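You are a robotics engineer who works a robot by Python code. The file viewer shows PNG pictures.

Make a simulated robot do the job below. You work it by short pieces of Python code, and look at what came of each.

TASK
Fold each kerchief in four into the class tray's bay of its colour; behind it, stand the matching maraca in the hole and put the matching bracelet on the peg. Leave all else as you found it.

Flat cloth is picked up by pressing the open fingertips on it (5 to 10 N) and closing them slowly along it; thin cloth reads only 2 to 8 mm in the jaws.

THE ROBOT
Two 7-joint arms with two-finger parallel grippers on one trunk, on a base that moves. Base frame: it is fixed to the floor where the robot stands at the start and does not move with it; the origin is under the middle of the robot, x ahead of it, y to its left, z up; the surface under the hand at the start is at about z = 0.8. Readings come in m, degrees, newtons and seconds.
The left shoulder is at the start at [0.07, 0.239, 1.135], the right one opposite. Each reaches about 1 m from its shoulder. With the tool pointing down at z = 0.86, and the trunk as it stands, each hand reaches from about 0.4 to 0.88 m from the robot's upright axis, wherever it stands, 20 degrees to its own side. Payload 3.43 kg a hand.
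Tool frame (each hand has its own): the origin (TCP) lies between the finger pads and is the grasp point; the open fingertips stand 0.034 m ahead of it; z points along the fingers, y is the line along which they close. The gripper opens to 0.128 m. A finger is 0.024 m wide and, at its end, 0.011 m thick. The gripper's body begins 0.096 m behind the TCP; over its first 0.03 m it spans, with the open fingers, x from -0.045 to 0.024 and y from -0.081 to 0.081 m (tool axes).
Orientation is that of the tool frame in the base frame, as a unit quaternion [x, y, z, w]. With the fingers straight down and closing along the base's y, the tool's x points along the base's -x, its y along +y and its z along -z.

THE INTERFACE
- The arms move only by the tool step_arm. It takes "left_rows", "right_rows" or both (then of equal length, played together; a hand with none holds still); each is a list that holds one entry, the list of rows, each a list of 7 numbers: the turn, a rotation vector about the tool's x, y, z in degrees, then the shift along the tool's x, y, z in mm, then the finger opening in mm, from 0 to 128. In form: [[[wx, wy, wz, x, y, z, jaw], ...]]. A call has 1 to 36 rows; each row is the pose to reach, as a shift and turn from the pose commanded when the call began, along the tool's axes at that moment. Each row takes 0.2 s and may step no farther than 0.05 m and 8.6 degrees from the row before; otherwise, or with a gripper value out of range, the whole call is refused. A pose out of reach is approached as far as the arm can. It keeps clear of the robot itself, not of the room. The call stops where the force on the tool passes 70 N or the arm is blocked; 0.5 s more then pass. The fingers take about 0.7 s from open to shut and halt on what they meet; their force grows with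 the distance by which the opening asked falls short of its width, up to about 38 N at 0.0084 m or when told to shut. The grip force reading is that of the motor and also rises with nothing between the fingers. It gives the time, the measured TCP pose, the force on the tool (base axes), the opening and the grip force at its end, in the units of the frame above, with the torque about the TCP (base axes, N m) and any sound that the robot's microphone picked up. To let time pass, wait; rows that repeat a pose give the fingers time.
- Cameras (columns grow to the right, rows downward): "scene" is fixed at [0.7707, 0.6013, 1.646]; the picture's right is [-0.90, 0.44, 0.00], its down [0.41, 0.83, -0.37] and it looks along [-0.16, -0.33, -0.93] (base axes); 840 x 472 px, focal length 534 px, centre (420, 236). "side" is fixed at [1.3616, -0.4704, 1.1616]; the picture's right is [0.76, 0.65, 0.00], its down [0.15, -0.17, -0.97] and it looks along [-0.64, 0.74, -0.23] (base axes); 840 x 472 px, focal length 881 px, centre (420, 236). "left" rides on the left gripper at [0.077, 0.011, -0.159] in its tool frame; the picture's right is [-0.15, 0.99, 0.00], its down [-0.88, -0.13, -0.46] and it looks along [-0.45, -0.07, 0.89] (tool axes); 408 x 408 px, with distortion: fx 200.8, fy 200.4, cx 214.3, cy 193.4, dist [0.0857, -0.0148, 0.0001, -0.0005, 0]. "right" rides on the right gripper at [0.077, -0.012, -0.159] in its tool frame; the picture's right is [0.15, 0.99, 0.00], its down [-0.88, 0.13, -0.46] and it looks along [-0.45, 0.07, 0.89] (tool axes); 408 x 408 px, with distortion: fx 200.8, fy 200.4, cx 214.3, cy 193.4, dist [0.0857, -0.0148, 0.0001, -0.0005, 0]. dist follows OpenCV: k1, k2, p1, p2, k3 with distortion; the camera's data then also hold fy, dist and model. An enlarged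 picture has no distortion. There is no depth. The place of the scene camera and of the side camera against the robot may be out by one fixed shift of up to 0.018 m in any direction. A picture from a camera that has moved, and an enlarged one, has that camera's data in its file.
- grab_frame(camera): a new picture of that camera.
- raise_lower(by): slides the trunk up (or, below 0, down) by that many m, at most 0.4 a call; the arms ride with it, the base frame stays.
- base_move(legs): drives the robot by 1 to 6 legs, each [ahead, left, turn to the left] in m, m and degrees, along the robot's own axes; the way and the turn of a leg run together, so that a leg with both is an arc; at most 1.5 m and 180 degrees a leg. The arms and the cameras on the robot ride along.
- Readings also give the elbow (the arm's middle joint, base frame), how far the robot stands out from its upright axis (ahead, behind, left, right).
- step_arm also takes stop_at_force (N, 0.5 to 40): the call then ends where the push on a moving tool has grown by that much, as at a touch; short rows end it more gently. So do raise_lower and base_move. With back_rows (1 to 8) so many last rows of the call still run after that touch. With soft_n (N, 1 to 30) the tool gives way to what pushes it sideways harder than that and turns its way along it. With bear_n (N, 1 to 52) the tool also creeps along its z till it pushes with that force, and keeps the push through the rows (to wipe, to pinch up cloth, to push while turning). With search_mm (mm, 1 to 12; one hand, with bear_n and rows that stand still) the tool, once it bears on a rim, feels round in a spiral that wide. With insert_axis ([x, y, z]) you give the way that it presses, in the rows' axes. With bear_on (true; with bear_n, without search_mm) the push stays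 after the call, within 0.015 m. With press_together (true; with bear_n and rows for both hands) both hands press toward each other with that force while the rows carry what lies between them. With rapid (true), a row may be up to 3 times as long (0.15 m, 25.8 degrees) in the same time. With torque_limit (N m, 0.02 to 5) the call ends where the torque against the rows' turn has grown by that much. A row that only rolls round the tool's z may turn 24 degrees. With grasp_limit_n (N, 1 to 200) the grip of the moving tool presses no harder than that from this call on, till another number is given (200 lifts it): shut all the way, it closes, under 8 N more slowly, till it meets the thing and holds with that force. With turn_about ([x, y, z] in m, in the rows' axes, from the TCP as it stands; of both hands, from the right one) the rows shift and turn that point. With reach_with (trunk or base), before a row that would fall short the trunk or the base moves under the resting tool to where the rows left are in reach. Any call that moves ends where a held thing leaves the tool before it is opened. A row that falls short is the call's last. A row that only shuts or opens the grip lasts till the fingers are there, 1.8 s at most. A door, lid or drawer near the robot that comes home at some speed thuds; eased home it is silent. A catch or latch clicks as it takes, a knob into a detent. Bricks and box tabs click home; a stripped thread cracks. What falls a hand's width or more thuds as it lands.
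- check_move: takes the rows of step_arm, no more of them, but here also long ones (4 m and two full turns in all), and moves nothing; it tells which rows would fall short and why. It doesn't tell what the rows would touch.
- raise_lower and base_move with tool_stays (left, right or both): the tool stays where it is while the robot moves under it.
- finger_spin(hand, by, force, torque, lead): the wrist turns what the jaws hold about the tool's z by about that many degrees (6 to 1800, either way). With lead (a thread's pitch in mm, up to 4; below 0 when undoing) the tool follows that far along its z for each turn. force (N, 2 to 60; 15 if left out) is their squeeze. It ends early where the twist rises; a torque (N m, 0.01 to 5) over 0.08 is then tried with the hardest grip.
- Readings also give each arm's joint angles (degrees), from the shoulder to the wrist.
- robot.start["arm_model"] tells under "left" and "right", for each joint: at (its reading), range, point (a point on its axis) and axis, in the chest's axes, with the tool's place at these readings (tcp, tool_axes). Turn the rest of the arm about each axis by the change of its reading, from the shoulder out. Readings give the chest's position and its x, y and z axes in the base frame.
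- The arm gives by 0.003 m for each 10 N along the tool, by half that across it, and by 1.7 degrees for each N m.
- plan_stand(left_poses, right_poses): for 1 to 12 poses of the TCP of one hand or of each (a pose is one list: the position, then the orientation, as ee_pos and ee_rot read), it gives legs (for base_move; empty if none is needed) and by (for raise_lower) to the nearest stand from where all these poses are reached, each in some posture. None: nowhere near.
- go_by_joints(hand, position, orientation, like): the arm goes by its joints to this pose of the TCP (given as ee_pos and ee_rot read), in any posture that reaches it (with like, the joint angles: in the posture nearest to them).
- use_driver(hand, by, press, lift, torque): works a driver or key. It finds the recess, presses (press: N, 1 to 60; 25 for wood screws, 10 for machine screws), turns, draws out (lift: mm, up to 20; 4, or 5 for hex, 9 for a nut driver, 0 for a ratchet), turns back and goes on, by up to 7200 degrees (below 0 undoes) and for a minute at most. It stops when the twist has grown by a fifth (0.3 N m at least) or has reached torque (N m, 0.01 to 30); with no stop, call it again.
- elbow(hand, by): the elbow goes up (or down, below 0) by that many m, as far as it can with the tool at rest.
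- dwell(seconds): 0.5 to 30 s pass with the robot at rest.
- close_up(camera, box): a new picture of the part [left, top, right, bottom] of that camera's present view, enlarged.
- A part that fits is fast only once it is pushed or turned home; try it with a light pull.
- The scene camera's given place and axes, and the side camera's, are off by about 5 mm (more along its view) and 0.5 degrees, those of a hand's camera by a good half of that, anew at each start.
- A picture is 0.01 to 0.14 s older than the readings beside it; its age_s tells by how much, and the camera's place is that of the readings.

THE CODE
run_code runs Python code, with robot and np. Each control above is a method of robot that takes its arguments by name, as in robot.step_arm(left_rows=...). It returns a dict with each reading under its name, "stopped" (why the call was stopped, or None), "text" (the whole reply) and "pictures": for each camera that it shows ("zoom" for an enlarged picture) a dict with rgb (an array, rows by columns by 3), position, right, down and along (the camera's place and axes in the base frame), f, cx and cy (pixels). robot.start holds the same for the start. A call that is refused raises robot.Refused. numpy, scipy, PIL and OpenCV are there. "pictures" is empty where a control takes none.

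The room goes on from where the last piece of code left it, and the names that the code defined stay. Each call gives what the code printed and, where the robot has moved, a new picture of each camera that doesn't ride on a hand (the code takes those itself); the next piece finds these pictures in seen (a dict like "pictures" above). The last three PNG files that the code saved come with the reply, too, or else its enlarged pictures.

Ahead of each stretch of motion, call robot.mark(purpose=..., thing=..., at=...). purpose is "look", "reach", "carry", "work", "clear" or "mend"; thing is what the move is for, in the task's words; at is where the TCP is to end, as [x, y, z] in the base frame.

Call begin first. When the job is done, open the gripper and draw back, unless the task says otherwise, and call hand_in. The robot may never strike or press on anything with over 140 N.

Request:
begin()

```text
The code runs in /workdir/runs/start0.
time: 0.0
left_ee_pos: [0.4351, 0.5422, 0.9775]
left_ee_rot: [0.001, 1.0, 0.001, -0.001]
left_wrist_force: [0.0, 0.0, 0.0]
left_torque: [0.0, 0.0, 0.0]
left_gripper_width: 0.128
left_gripper_force: 0.1
left_joint angles: [134.3, 86.2, -123.4, 114.3, 96.7, -98.8, 27.7]
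left_elbow: [0.122, 0.665, 1.161]
right_ee_pos: [0.6566, 0.0714, 1.0179]
right_ee_rot: [0.001, 1.0, -0.001, -0.001]
right_wrist_force: [0.0, 0.0, 0.0]
right_torque: [0.0, 0.0, 0.0]
right_gripper_width: 0.128
right_gripper_force: 0.0
right_joint angles: [96.0, 2.1, -79.6, 68.9, -88.3, 101.9, -112.4]
right_elbow: [0.496, -0.223, 1.186]
trunk travel left (down, up): [-0.615, 0.325]
robot x, y, heading: [0.0012, -0.0034, -0.2]
stands out: [0.71, 0.3, 0.74, 0.3]
chest position: [0.0042, 0.0027, 1.1349]
chest axes: [[1.0, 0.0, -0.0037], [0.0, 1.0, -0.0024], [0.0037, 0.0024, 1.0]]
at 0 s; pictures: scene, side
```

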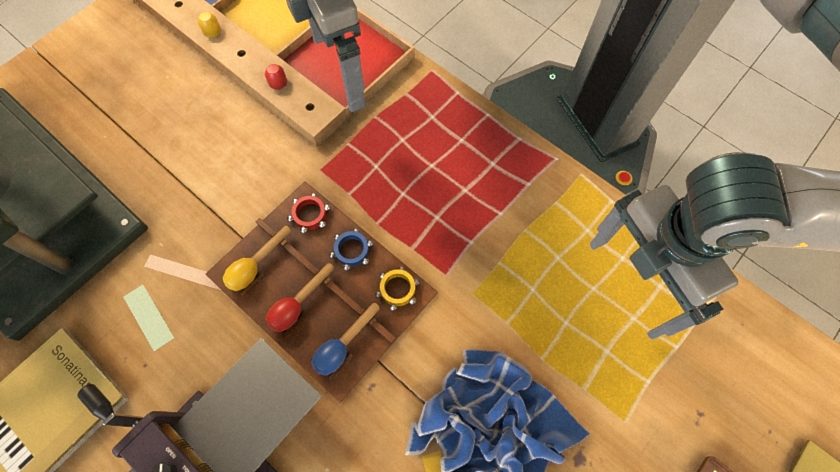

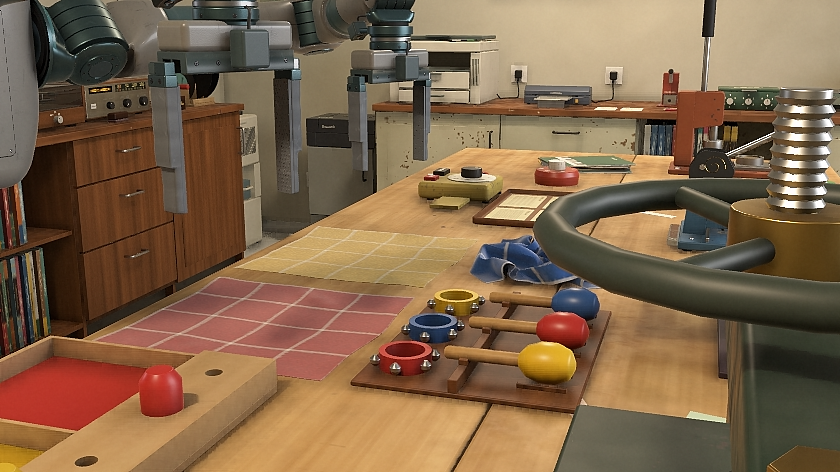

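```python
from PIL import Image
import cv2, json
print(robot.start.keys())
def save(p,name,scale=1):
    im=Image.fromarray(p['rgb'])
    if scale!=1: im=im.resize((int(im.width*scale),int(im.height*scale)),Image.LANCZOS)
    im.save(name)
L=robot.grab_frame(camera='left'); R=robot.grab_frame(camera='right')
print(L.keys()); print(L['text'])
for k,v in L['pictures'].items(): print(k,{a:b for a,b in v.items() if a!='rgb'})
save(L['pictures']['left'],'l.png',2); save(R['pictures']['right'],'r.png',2)
print(robot.start['arm_model'])
```

```text
dict_keys(['stopped', 'text', 'time', 'left_ee_pos', 'left_ee_rot', 'left_wrist_force', 'left_torque', 'left_gripper_width', 'left_gripper_force', 'left_joint angles', 'left_elbow', 'right_ee_pos', 'right_ee_rot', 'right_wrist_force', 'right_torque', 'right_gripper_width', 'right_gripper_force', 'right_joint angles', 'right_elbow', 'trunk travel left (down, up)', 'robot x, y, heading', 'stands out', 'chest position', 'chest axes', 'pictures', 'arm_model'])
dict_keys(['stopped', 'text', 'taken', 'pictures'])
taken
left {'position': array([0.359 , 0.5532, 1.1366]), 'right': array([1.502e-01, 9.886e-01, 3.000e-04]), 'down': array([ 0.8811, -0.134 ,  0.4537]), 'along': array([ 0.4485, -0.0679, -0.8912]), 'f': 200.8, 'cx': 214.3, 'cy': 193.4, 'fy': 200.4, 'dist': array([ 0.0857, -0.0148,  0.0001, -0.0005,  0.    ]), 'model': 'radial', 'age_s': 0.039}
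{'left': {'at': [134.34, 86.2, -123.38, 114.31, 96.69, -98.84, 27.67], 'range': [[-66.0, 170.0], [-23.0, 147.0], [-147.0, 147.0], [2.0, 144.0], [-164.0, 164.0], [-115.0, 115.0], [-172.0, 172.0]], 'point': [[0.0658, 0.1606, 0.001], [0.0658, 0.2368, 0.0012], [0.0719, 0.365, 0.0075], [0.118, 0.6623, 0.0284], [0.2267, 0.6416, 0.0491], [0.4266, 0.5359, 0.0846], [0.4269, 0.5363, 0.0296]], 'axis': [[0.0, -1.0, -0.0024], [-0.7016, -0.0017, 0.7126], [-0.0473, -0.9977, -0.0489], [0.1946, 0.0388, -0.9801], [-0.8734, 0.4616, -0.1551], [-0.466, -0.8847, -0.0087], [-0.0054, -0.007, 1.0]], 'slides': [False, False, False, False, False, False, False], 'tcp': [0.4279, 0.5375, -0.1513], 'tool_axes': [[-1.0, 0.0019, -0.0054], [0.0019, 1.0, 0.007], [0.0054, 0.007, -1.0]]}, 'right': {'at': [95.98, 2.08, -79.64, 68.88, -88.28, 101.88, -112.41], 'range': [[-66.0, 170.0], [-23.0, 147.0], [-147.0, 147.0], [2.0, 144.0], [-164.0, 164.0], [-115.0, 115.0], [-172.0, 172.0]], 'point': [[0.0658, -0.166, 0.0002], [0.0658, -0.2421, 0.0], [0.1935, -0.2468, 0.0139], [0.492, -0.2257, 0.0522], [0.5622, -0.1411, 0.076], [0.6476, 0.0657, 0.1244], [0.6479, 0.0659, 0.0694]], 'axis': [[0.0, -1.0, -0.0024], [0.1078, 0.0023, -0.9942], [0.9935, -0.0365, 0.1076], [-0.1125, -0.182, 0.9768], [0.3729, 0.9035, 0.2113], [-0.924, 0.3825, -0.0045], [0.0063, 0.0035, -1.0]], 'slides': [False, False, False, False, False, False, False], 'tcp': [0.649, 0.0666, -0.1116], 'tool_axes': [[-1.0, 0.0013, -0.0063], [0.0013, 1.0, 0.0035], [0.0063, 0.0035, -1.0]]}}
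at 0 s; pictures: l.png, r.png
```

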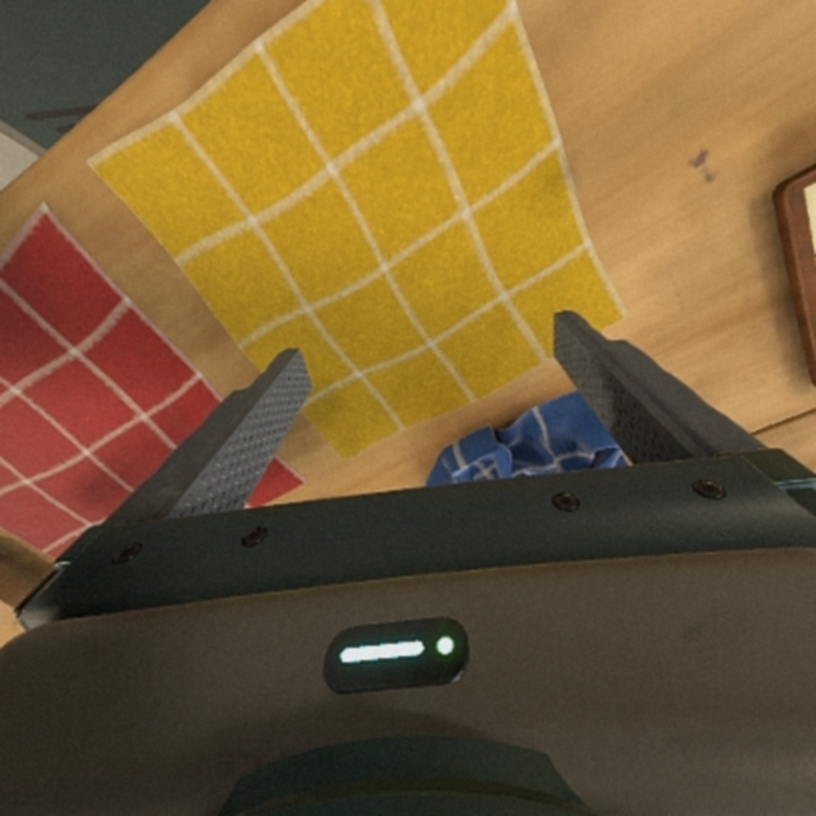

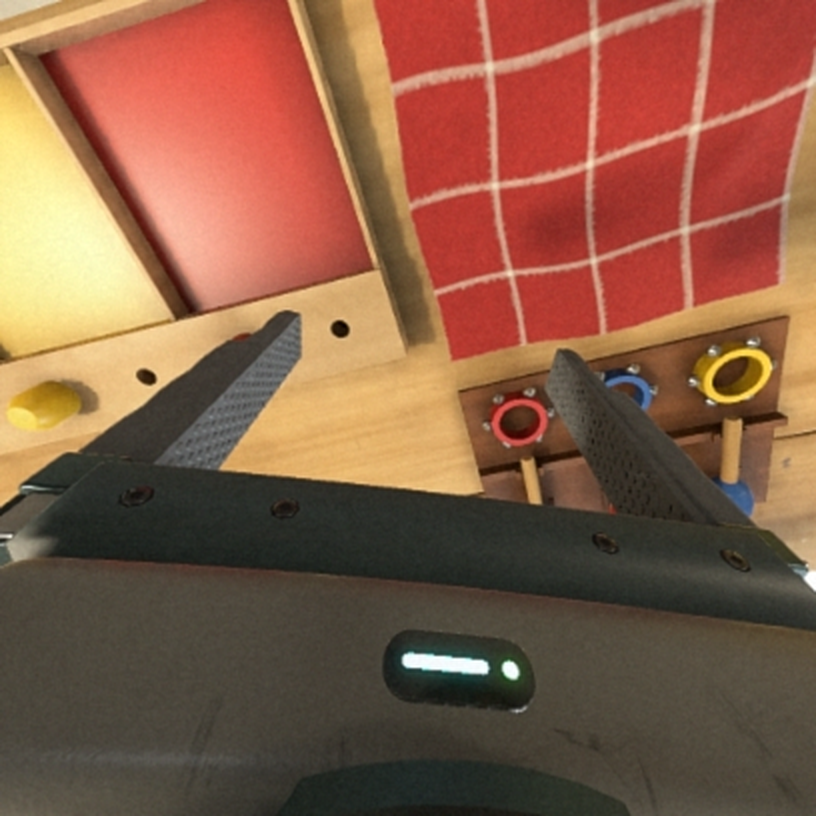

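```python
from scipy.spatial.transform import Rotation as Rot, Slerp
def grab(cam):
    return robot.grab_frame(camera=cam)['pictures'][cam]
def zoom(cam,box):
    r=robot.close_up(camera=cam,box=list(box)); return r['pictures']['zoom']
def proj(p,X):
    X=np.atleast_2d(np.array(X,float)); d=X-np.array(p['position'])
    x=d@np.array(p['right']);y=d@np.array(p['down']);z=d@np.array(p['along'])
    x=x/z;y=y/z
    if p.get('dist') is not None:
        k1,k2,p1,p2,k3=p['dist']; r2=x*x+y*y
        f=1+k1*r2+k2*r2*r2+k3*r2**3
        x,y=x*f+2*p1*x*y+p2*(r2+2*x*x), y*f+p1*(r2+2*y*y)+2*p2*x*y
    return np.stack([p['cx']+p['f']*x,p['cy']+p.get('fy',p['f'])*y],1)
def ray(p,u,v):
    x=(u-p['cx'])/p['f'];y=(v-p['cy'])/p.get('fy',p['f'])
    if p.get('dist') is not None:
        q=cv2.undistortPoints(np.array([[[x,y]]],float),np.eye(3),np.array(p['dist'],float))[0,0]; x,y=q
    d=x*np.array(p['right'])+y*np.array(p['down'])+np.array(p['along'])
    return np.array(p['position'],float),d/np.linalg.norm(d)
def hit(p,u,v,z=0.8):
    o,d=ray(p,u,v); return o+d*(z-o[2])/d[2]
def tri(obs):
    A=np.zeros((3,3));b=np.zeros(3);rs=[]
    for p,u,v in obs:
        o,d=ray(p,u,v);M=np.eye(3)-np.outer(d,d);A+=M;b+=M@o;rs.append((o,M))
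    X=np.linalg.solve(A,b)
    return X,[round(float(np.linalg.norm(M@(X-o))),4) for o,M in rs]
def ortho(p,x0,x1,y0,y1,z=0.8,res=0.001,grid=0.05,name=None):
    # picture: up = +x, left = +y
    xs=np.arange(x1,x0,-res);ys=np.arange(y1,y0,-res)
    XX,YY=np.meshgrid(xs,ys,indexing='ij')
    P=np.stack([XX.ravel(),YY.ravel(),np.full(XX.size,z)],1)
    uv=proj(p,P).astype(np.float32)
    d=(P-np.array(p['position'])); zz=d@np.array(p['along'])
    rr=np.hypot(d@np.array(p['right']),d@np.array(p['down']))/np.maximum(zz,1e-6)
    uv[(zz<0.01)|(rr>1.9)]=-10
    im=cv2.remap(p['rgb'],uv[:,0].reshape(XX.shape),uv[:,1].reshape(XX.shape),cv2.INTER_CUBIC)
    im=np.ascontiguousarray(im)
    if grid:
        ov=im.copy()
        for x in np.arange(np.ceil(x0/grid)*grid,x1,grid):
            r=int(round((x1-x)/res)); cv2.line(ov,(0,r),(im.shape[1],r),(0,255,255),1)
        for y in np.arange(np.ceil(y0/grid)*grid,y1,grid):
            c=int(round((y1-y)/res)); cv2.line(ov,(c,0),(c,im.shape[0]),(0,255,255),1)
        im=cv2.addWeighted(ov,0.3,im,0.7,0)
        for x in np.arange(np.ceil(x0/grid)*grid,x1,grid):
            r=int(round((x1-x)/res)); cv2.putText(im,'%.2f'%x,(2,r-2),cv2.FONT_HERSHEY_SIMPLEX,0.4,(255,255,255),1)
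        for y in np.arange(np.ceil(y0/grid)*grid,y1,grid):
            c=int(round((y1-y)/res)); cv2.putText(im,'%.2f'%y,(c+2,12),cv2.FONT_HERSHEY_SIMPLEX,0.4,(255,255,255),1)
    if name: Image.fromarray(im).save(name)
    return im
S0=grab('scene');D0=grab('side');L0=L['pictures']['left'];R0=R['pictures']['right']
print({a:b for a,b in S0.items() if a!='rgb'})
ortho(S0,0.2,1.2,-0.4,1.0,res=0.0012,name='o.png')
ortho(R0,0.3,0.95,-0.45,0.45,res=0.001,name='or.png')
ortho(L0,0.2,0.85,0.1,0.95,res=0.001,name='ol.png')
```

```text
{'position': array([0.7707, 0.6013, 1.646 ]), 'right': array([-0.8979,  0.4402,  0.    ]), 'down': array([ 0.4088,  0.8339, -0.3707]), 'along': array([-0.1632, -0.3329, -0.9288]), 'f': 533.5, 'cx': 420.0, 'cy': 236.0, 'age_s': 0.056}
at 0 s; pictures: o.png, or.png, ol.png
```

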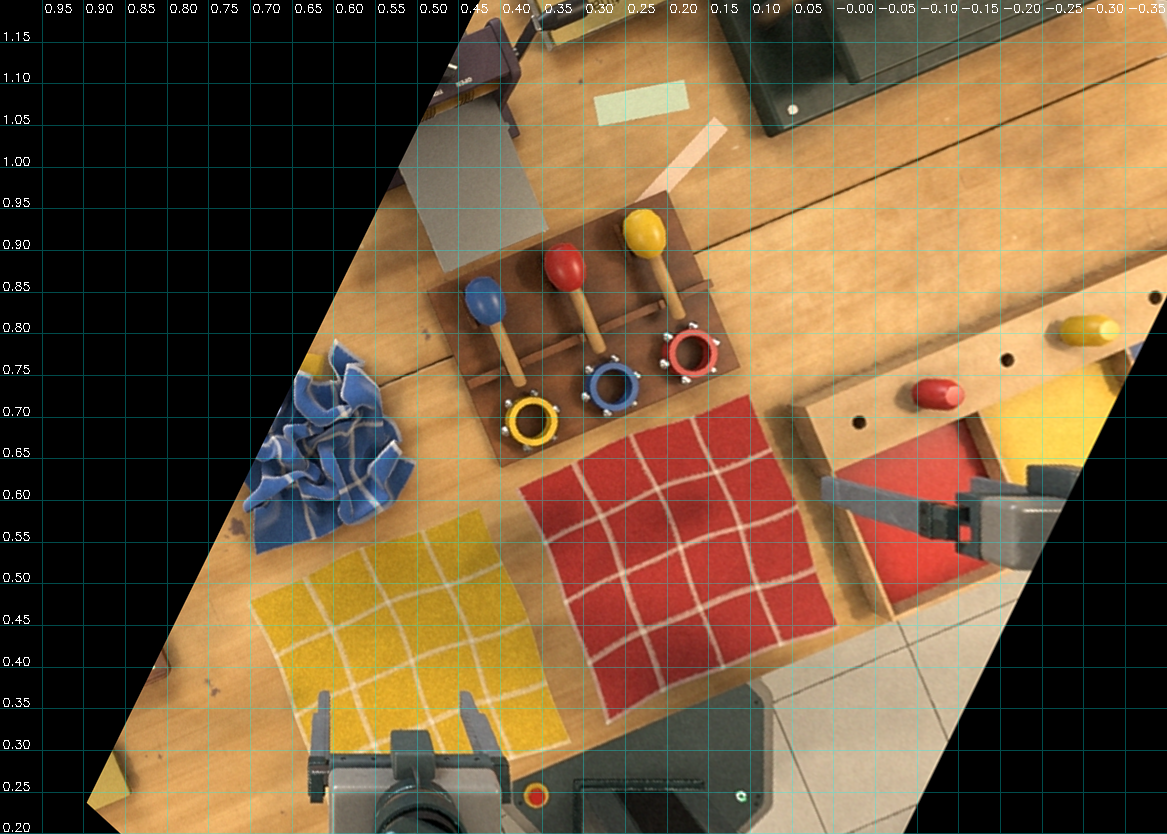

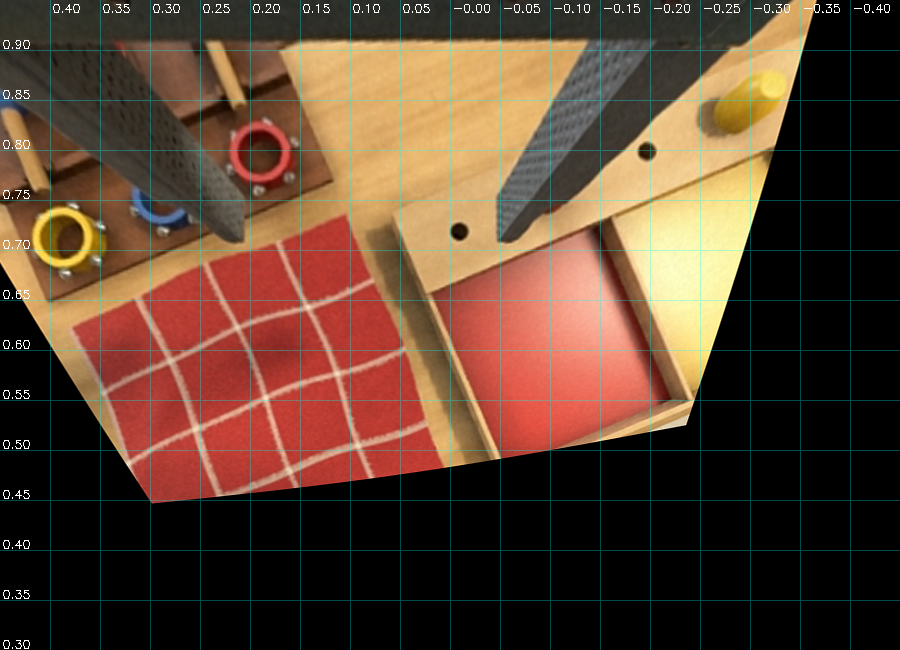

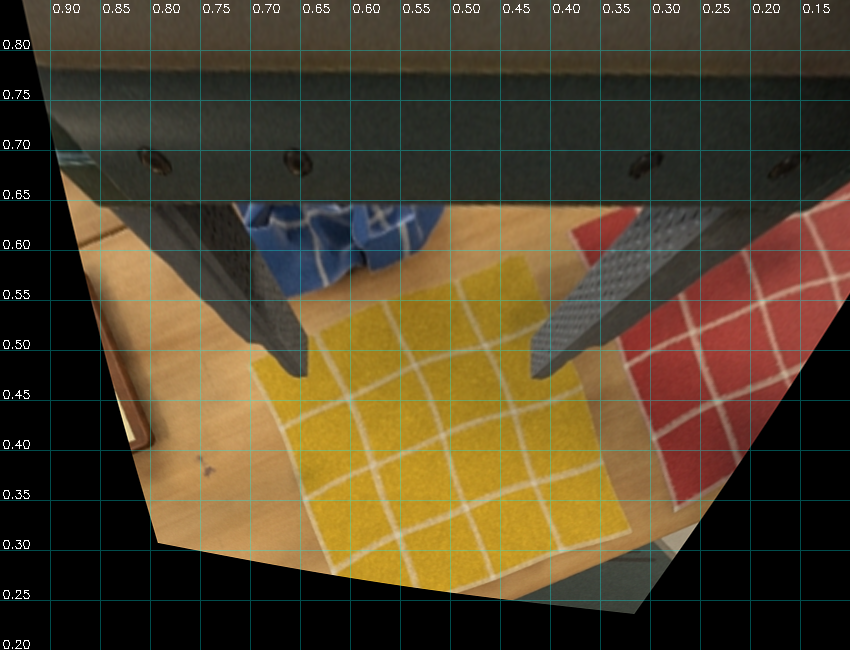

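```python
z1=zoom('scene',[390,332,600,472]); save(z1,'z1.png')
z2=zoom('scene',[190,170,450,410]); save(z2,'z2.png')
z3=zoom('scene',[120,0,430,160]); save(z3,'z3.png')
print(z1['rgb'].shape,z2['rgb'].shape,z3['rgb'].shape)
```

```text
(472, 840, 3) (472, 840, 3) (472, 840, 3)
at 0 s; pictures: z1.png, z2.png, z3.png
```

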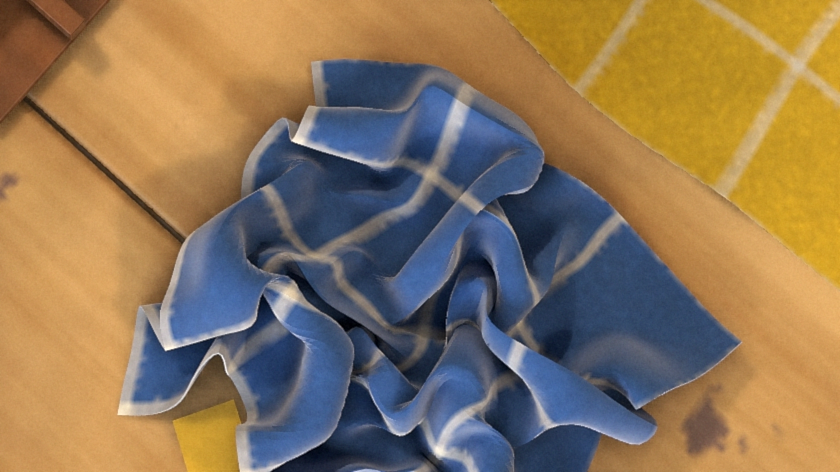

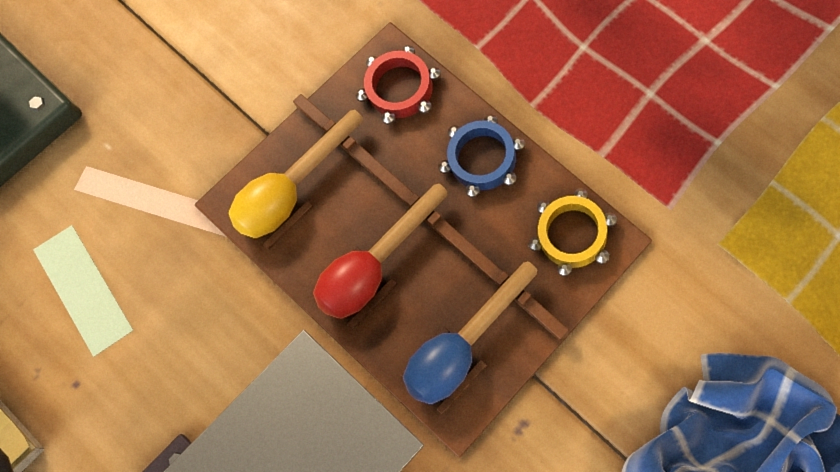

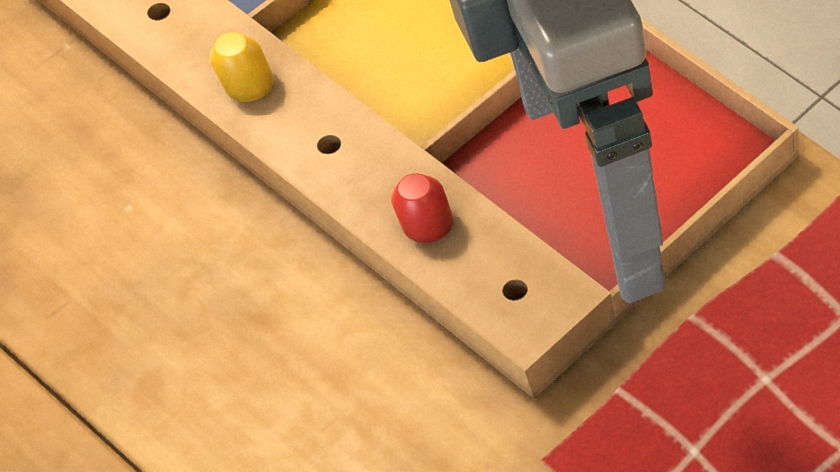

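```python
s1=zoom('side',[440,210,640,310]); save(s1,'s1.png')
s2=zoom('side',[335,270,625,425]); save(s2,'s2.png')
s3=zoom('side',[0,310,300,472]); save(s3,'s3.png')
```

```text
at 0 s; pictures: s1.png, s2.png, s3.png
```

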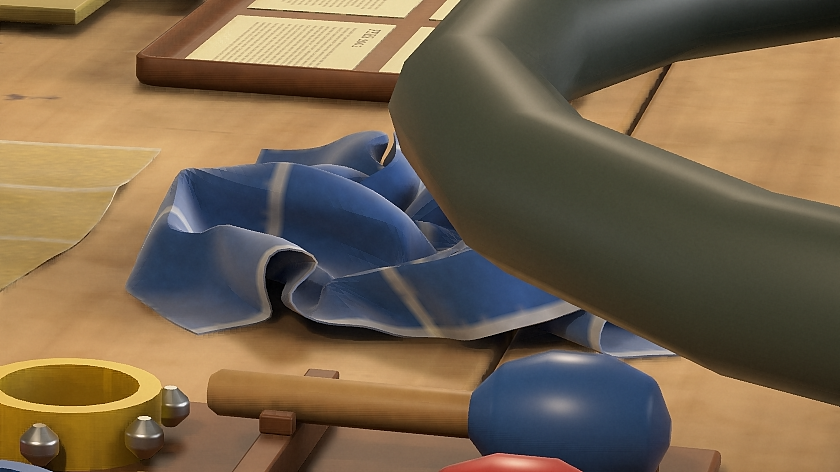

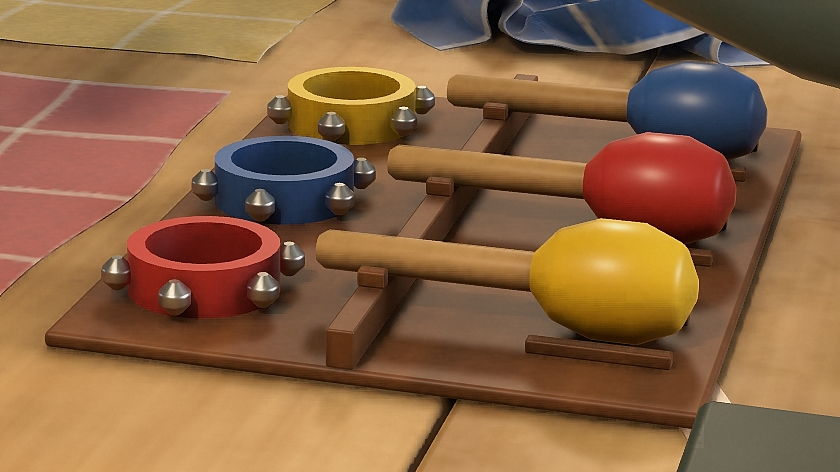

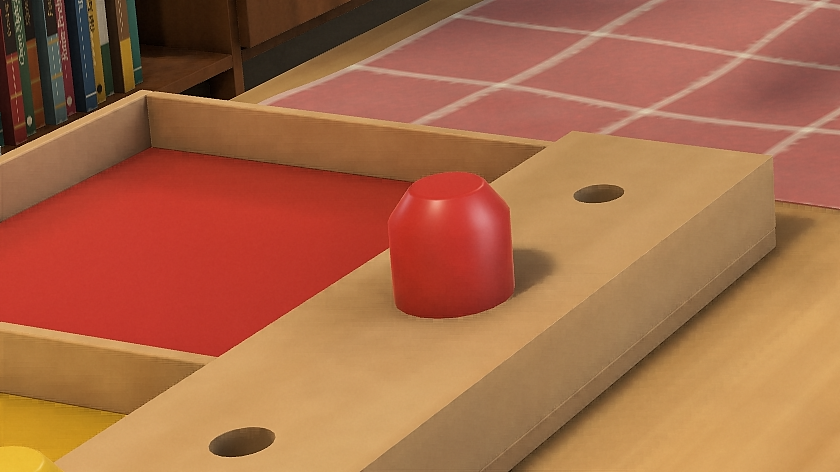

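```python
for uv in [(180,283),(245,255),(85,325),(20,345)]:
    print(uv,hit(D0,*uv,z=0).round(3))
for uv in [(487,92),(550,62),(655,130),(645,190)]:
    print('base',uv,hit(S0,*uv,z=0.1).round(3),hit(S0,*uv,z=0.2).round(3))
def annot(p,pts,name,scale=1,col=(0,255,0)):
    im=p['rgb'].copy()
    if scale!=1: im=cv2.resize(im,None,fx=scale,fy=scale,interpolation=cv2.INTER_CUBIC)
    for q in proj(p,pts):
        c=((q+0.0)*scale); 
        if np.all(np.abs(c)<1e4): cv2.drawMarker(im,(int(round(c[0])),int(round(c[1]))),col,cv2.MARKER_CROSS,7,1)
    Image.fromarray(im).save(name)
def tips(pos,quat,w):
    Rm=Rot.from_quat(quat); out=[]
    for s in (-1,1):
        for x in (-0.012,0.012):
            for y in (w/2,w/2+0.011):
                out.append(np.array(pos)+Rm.apply([x,s*y,0.034]))
    return np.array(out)
st=robot.start
TL=tips(st['left_ee_pos'],st['left_ee_rot'],0.128);TR=tips(st['right_ee_pos'],st['right_ee_rot'],0.128)
za=zoom('scene',[560,190,760,360]); annot(za,TL,'a.png')
zb=zoom('side',[130,110,450,230]); annot(zb,np.vstack([TL,TR]),'b.png')
annot(R0,TR,'c.png',scale=2)
print({a:b for a,b in za.items() if a!='rgb'})
```

```text
(180, 283) [-2.082  1.797  0.   ]
(245, 255) [-2.27   2.326  0.   ]
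(85, 325) [-1.858  1.196  0.   ]
(20, 345) [-1.829  0.918  0.   ]
base (487, 92) [ 0.05  -0.336  0.1  ] [ 0.097 -0.276  0.2  ]
base (550, 62) [-0.215 -0.351  0.1  ] [-0.152 -0.289  0.2  ]
base (655, 130) [-0.386  0.05   0.1  ] [-0.311  0.086  0.2  ]
base (645, 190) [-0.224  0.224  0.1  ] [-0.16   0.248  0.2  ]
{'position': array([0.7707, 0.6013, 1.646 ]), 'right': array([-0.8979,  0.4402,  0.    ]), 'down': array([ 0.4088,  0.8339, -0.3707]), 'along': array([-0.1632, -0.3329, -0.9288]), 'f': 1481.3, 'cx': -246.4, 'cy': 127.7, 'age_s': 0.056}
at 0 s; pictures: a.png, b.png, c.png
```

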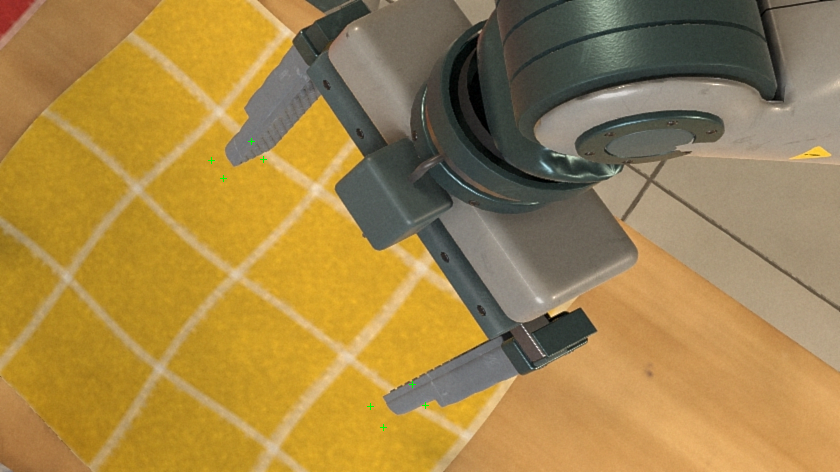

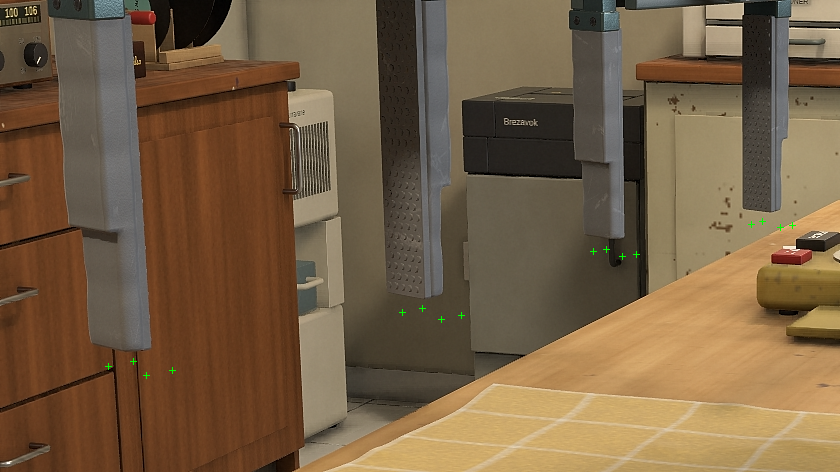

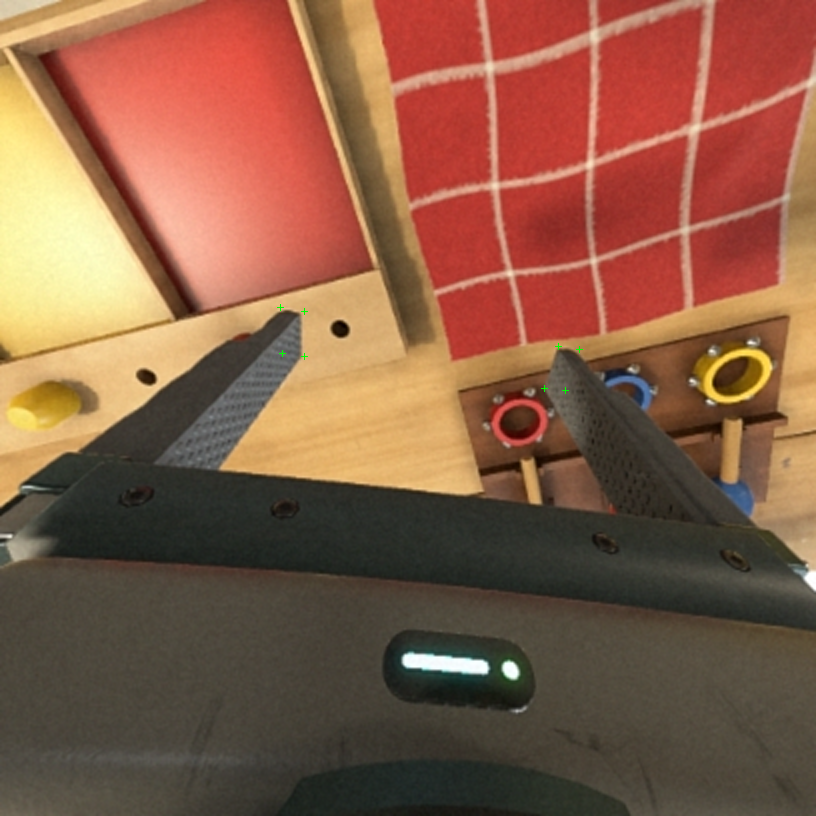

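```python
TH=np.radians(21.8)
A=np.array([np.cos(TH),np.sin(TH),0]);B=np.array([-np.sin(TH),np.cos(TH),0]);Z=np.array([0,0,1.])
def W(a,b,z): return a*A+b*B+z*Z
def T(p): p=np.array(p,float); return np.stack([p@A,p@B,p@Z],-1)
def orthoT(p,a0,a1,b0,b1,z=0.8,res=0.001,grid=0.05,name=None,mask=False):
    xs=a1-res*(np.arange(int(round((a1-a0)/res)))+0.5);ys=b1-res*(np.arange(int(round((b1-b0)/res)))+0.5)
    XX,YY=np.meshgrid(xs,ys,indexing='ij')
    P=XX.ravel()[:,None]*A+YY.ravel()[:,None]*B+z*Z
    uv=proj(p,P).astype(np.float32)-0.5
    d=(P-np.array(p['position'])); zz=d@np.array(p['along'])
    rr=np.hypot(d@np.array(p['right']),d@np.array(p['down']))/np.maximum(zz,1e-6)
    uv[(zz<0.01)|(rr>1.9)]=-10
    im=np.ascontiguousarray(cv2.remap(p['rgb'],uv[:,0].reshape(XX.shape),uv[:,1].reshape(XX.shape),cv2.INTER_CUBIC))
    h,w=p['rgb'].shape[:2]
    m=((uv[:,0]>1)&(uv[:,0]<w-2)&(uv[:,1]>1)&(uv[:,1]<h-2)).reshape(XX.shape)
    if mask: return im,m
    if grid: im=gridT(im,a0,a1,b0,b1,res,grid)
    if name: Image.fromarray(im).save(name)
    return im
def gridT(im,a0,a1,b0,b1,res,grid):
    ov=im.copy()
    xs=np.arange(np.ceil(a0/grid-1e-6)*grid,a1,grid); ys=np.arange(np.ceil(b0/grid-1e-6)*grid,b1,grid)
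    for x in xs: r=int(round((a1-x)/res)); cv2.line(ov,(0,r),(im.shape[1],r),(0,255,255),1)
    for y in ys: c=int(round((b1-y)/res)); cv2.line(ov,(c,0),(c,im.shape[0]),(0,255,255),1)
    im=cv2.addWeighted(ov,0.3,im,0.7,0)
    for x in xs: r=int(round((a1-x)/res)); cv2.putText(im,'%.2f'%x,(2,r-2),cv2.FONT_HERSHEY_SIMPLEX,0.4,(255,255,255),1)
    for y in ys: c=int(round((b1-y)/res)); cv2.putText(im,'%.2f'%y,(c+2,12),cv2.FONT_HERSHEY_SIMPLEX,0.4,(255,255,255),1)
    return im
zS=zoom('scene',[300,50,710,430]); zR=zoom('right',[0,0,408,250]); zL=zoom('left',[0,0,340,260]); zD=zoom('side',[60,200,500,400])
print(zR['rgb'].shape,{a:b for a,b in zR.items() if a!='rgb'})
save(zR,'a.png',2);save(zL,'b.png',2);save(zS,'c.png',1.5)
```

```text
(408, 408, 3) {'position': array([0.5794, 0.0599, 1.1773]), 'right': array([-0.1431,  0.9897, -0.0023]), 'down': array([0.8816, 0.1286, 0.4541]), 'along': array([ 0.4497,  0.063 , -0.8909]), 'f': 214.8, 'cx': 213.1, 'cy': 216.2, 'age_s': 0.043}
at 0 s; pictures: a.png, b.png, c.png
```

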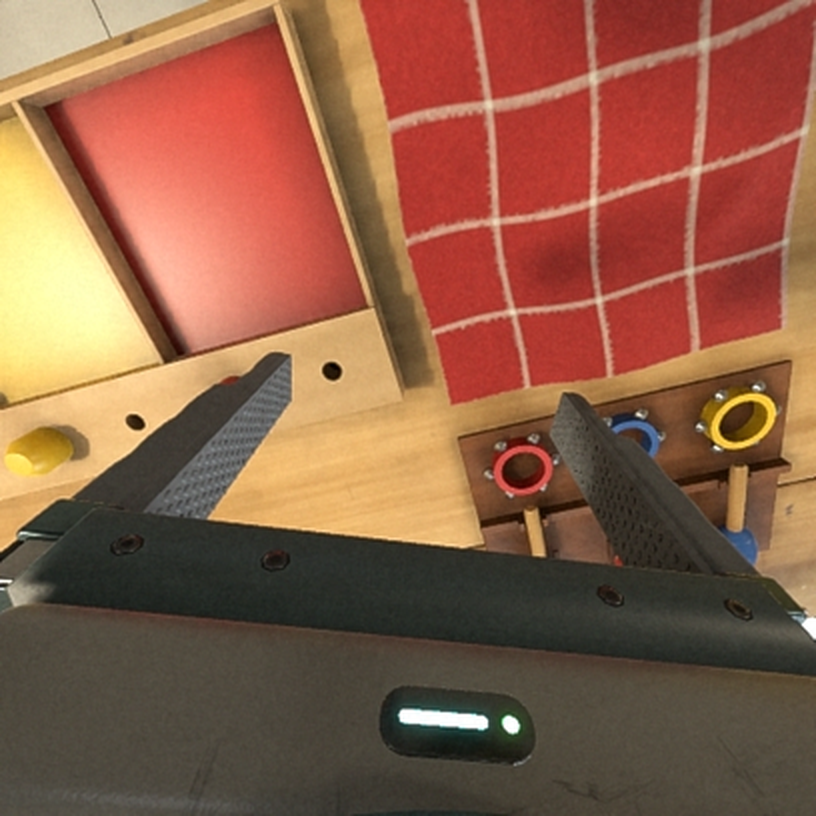

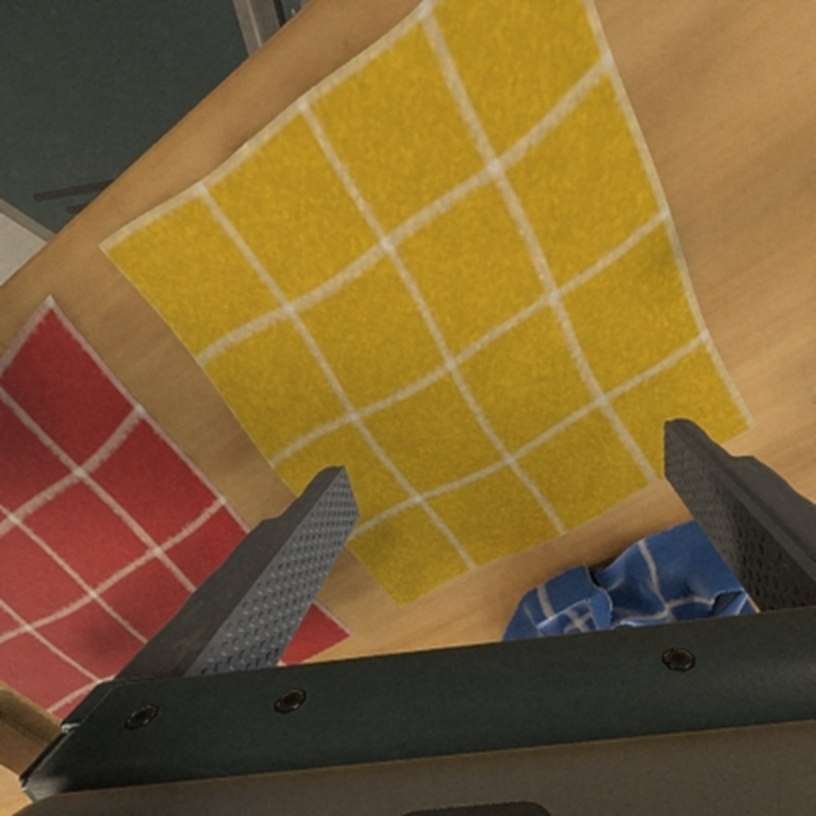

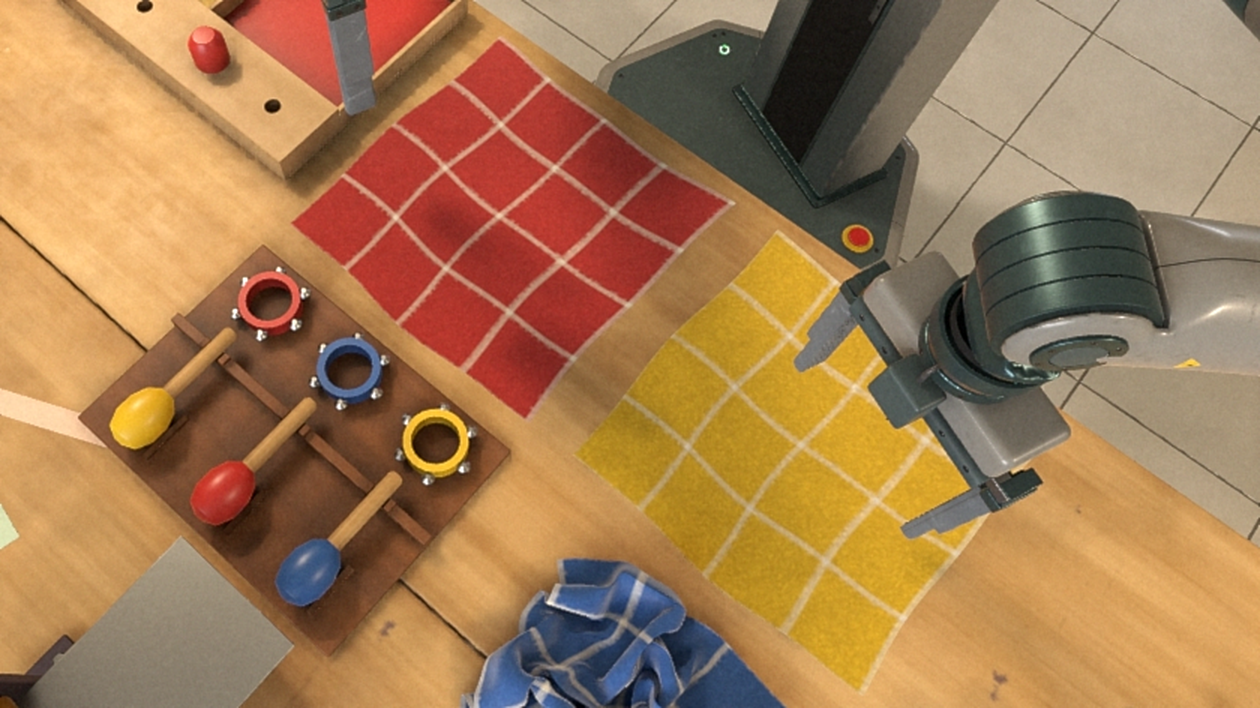

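```python
from scipy.optimize import least_squares
from scipy import ndimage as ndi
box=(0.38,0.76,-0.2,0.52); res=0.001
def crossings(p,guess,rad=0.018):
    im,m=orthoT(p,*box,res=res,mask=True)
    g=im[...,2].astype(float)
    g=ndi.gaussian_filter(g,1.5)-ndi.gaussian_filter(g,7)
    h=ndi.uniform_filter1d(g,31,axis=1); v=ndi.uniform_filter1d(g,31,axis=0)
    sc=ndi.gaussian_filter(np.minimum(h,v)+0.5*(h+v),1.0)
    out=[]
    for a,b in guess:
        r=int((box[1]-a)/res);c=int((box[3]-b)/res);k=int(rad/res)
        if not m[r-k:r+k,c-k:c+k].all(): out.append(None);continue
        s=sc[r-k:r+k,c-k:c+k];i,j=np.unravel_index(s.argmax(),s.shape)
        if s.max()<8 or min(i,j)<2 or max(i,j)>2*k-3: out.append(None);continue
        di=0.5*(s[i-1,j]-s[i+1,j])/(s[i-1,j]-2*s[i,j]+s[i+1,j]);dj=0.5*(s[i,j-1]-s[i,j+1])/(s[i,j-1]-2*s[i,j]+s[i,j+1])
        out.append((box[1]-res*(r-k+i+di+0.5),box[3]-res*(c-k+j+dj+0.5)))
    return out,im
guess=[(0.565+i*0.075,c+j*0.075) for c in (-0.016,0.323) for i in (-1,0,1) for j in (-1,0,1)]
views={'scene':zS,'right':R0,'left':L0,'side':zD}
cr={};ims=[]
for k,p in views.items():
    cr[k],im=crossings(p,guess); 
    for q in cr[k]:
        if q: cv2.circle(im,(int((box[3]-q[1])/res),int((box[1]-q[0])/res)),5,(0,255,0),1)
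    ims.append(gridT(im,*box,res,0.05))
Image.fromarray(np.vstack([np.hstack(ims[:2]),np.hstack(ims[2:])])).save('a.png')
for i,g in enumerate(guess): print(i,[None if cr[k][i] is None else np.round(cr[k][i],4).tolist() for k in views])
```

```text
0 [[0.4944, -0.0981], None, None, [0.4817, -0.0786]]
1 [[0.4963, -0.0244], None, None, [0.4836, -0.0035]]
2 [[0.4962, 0.0498], None, [0.5042, 0.0498], [0.4829, 0.0731]]
3 [[0.5689, -0.105], None, None, [0.5584, -0.0863]]
4 [[0.5731, -0.0295], None, [0.5802, -0.0286], [0.5624, -0.0086]]
5 [[0.5703, 0.0471], [0.5794, 0.0437], [0.5778, 0.0471], [0.5591, 0.0703]]
6 [[0.6417, -0.1028], [0.6514, -0.1055], [0.6465, -0.1024], [0.633, -0.0839]]
7 [[0.6487, -0.0296], None, [0.6328, -0.0308], [0.6398, -0.0086]]
8 [[0.6432, 0.045], None, None, [0.6338, 0.0685]]
9 [[0.4881, 0.2516], None, [0.4969, 0.2499], None]
10 [[0.4899, 0.3253], None, [0.4989, 0.323], [0.4762, 0.3126]]
11 [[0.4899, 0.3994], None, [0.4989, 0.3966], [0.4741, 0.3949]]
12 [[0.5622, 0.2448], None, [0.5705, 0.2428], None]
13 [[0.5664, 0.3205], None, [0.5751, 0.3179], [0.5543, 0.318]]
14 [[0.5636, 0.397], None, [0.5725, 0.3938], [0.5507, 0.3987]]
15 [[0.635, 0.2472], None, [0.6429, 0.2447], None]
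16 [[0.642, 0.3203], None, [0.6502, 0.3175], [0.6305, 0.3266]]
17 [[0.6364, 0.3949], None, [0.6452, 0.3914], [0.6257, 0.41]]
at 0 s; pictures: a.png
```

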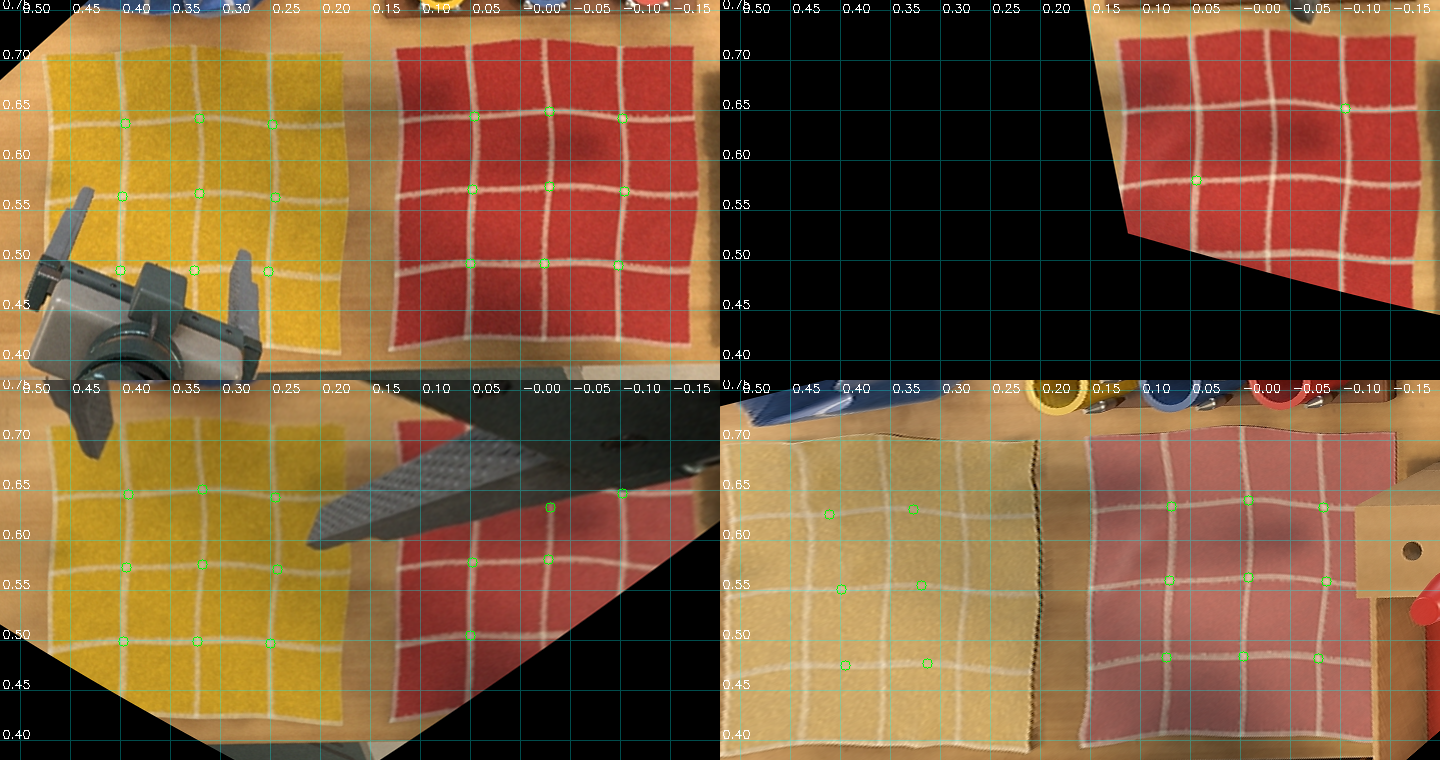

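```python
g0=np.array(cr['scene'])
cr['right'],_=crossings(zR,g0+[0.009,-0.003],0.008)
cr['left'],_=crossings(L0,g0+[0.008,-0.001],0.008)
cr['side'],_=crossings(zD,[(a-0.011,b+0.022+0.03*(b+0.03)) for a,b in g0],0.012)
for i in (6,7,8): cr['left'][i]=None
views['right']=zR
obs=[] # (cam, pic, key, u, v, sigma_px)
for k in views:
    for i,q in enumerate(cr[k]):
        if q is None: continue
        u,v=proj(views[k],W(q[0],q[1],0.8))[0]; obs.append((k,views[k],i,u,v,0.6 if k!='side' else 1.0))
for i,g in enumerate(guess): print(i,[None if cr[k][i] is None else np.round(cr[k][i],4).tolist() for k in views])
def tp(hand,x,y,z=0.034,r=None):
    r=r or st; return np.array(r[hand+'_ee_pos'])+Rot.from_quat(r[hand+'_ee_rot']).apply([x,y,z])
known=[('side',zb,tp('right',0,-0.0695),120,346,3),('side',zb,tp('right',0,0.0695),415,294,3),('side',zb,tp('left',0,-0.0695),604,235.5,2),('side',zb,tp('left',0,0.0695),762,209.5,2),
       ('scene',za,tp('left',-0.0105,-0.0695),229.5,159,2.5),('scene',za,tp('left',-0.0105,0.0695),390,406,2.5)]
zRf=zoom('right',[110,110,320,230]); zLf=zoom('left',[110,110,320,230])
annot(zRf,TR,'a.png',2.5);annot(zLf,TL,'b.png',2.5)
```

```text
0 [[0.4944, -0.0981], [0.5041, -0.1014], None, [0.4817, -0.0786]]
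1 [[0.4963, -0.0244], [0.5058, -0.028], None, [0.4836, -0.0035]]
2 [[0.4962, 0.0498], [0.5054, 0.0461], [0.5042, 0.0498], [0.4829, 0.0731]]
3 [[0.5689, -0.105], [0.5786, -0.1081], [0.5759, -0.1034], [0.5584, -0.0863]]
4 [[0.5731, -0.0295], [0.5826, -0.0326], [0.5802, -0.0286], [0.5624, -0.0086]]
5 [[0.5703, 0.0471], [0.5795, 0.0437], [0.5778, 0.0471], [0.5591, 0.0703]]
6 [[0.6417, -0.1028], [0.6515, -0.1056], None, [0.633, -0.0839]]
7 [[0.6487, -0.0296], [0.6582, -0.0325], None, [0.6398, -0.0086]]
8 [[0.6432, 0.045], [0.6525, 0.0419], None, [0.6338, 0.0685]]
9 [[0.4881, 0.2516], None, [0.4969, 0.2499], [0.4736, 0.2815]]
10 [[0.4899, 0.3253], None, [0.4989, 0.323], [0.475, 0.3576]]
11 [[0.4899, 0.3994], None, [0.4989, 0.3966], [0.4745, 0.4342]]
12 [[0.5622, 0.2448], None, [0.5705, 0.2428], [0.55, 0.2742]]
13 [[0.5664, 0.3205], None, [0.5751, 0.3179], [0.5538, 0.3527]]
14 [[0.5636, 0.397], None, [0.5725, 0.3938], [0.5503, 0.432]]
15 [[0.635, 0.2472], None, [0.6429, 0.2447], [0.6244, 0.2767]]
16 [[0.642, 0.3203], None, [0.6502, 0.3175], [0.6313, 0.3526]]
17 [[0.6364, 0.3949], None, [0.6452, 0.3914], [0.6247, 0.431]]
at 0 s; pictures: a.png, b.png
```

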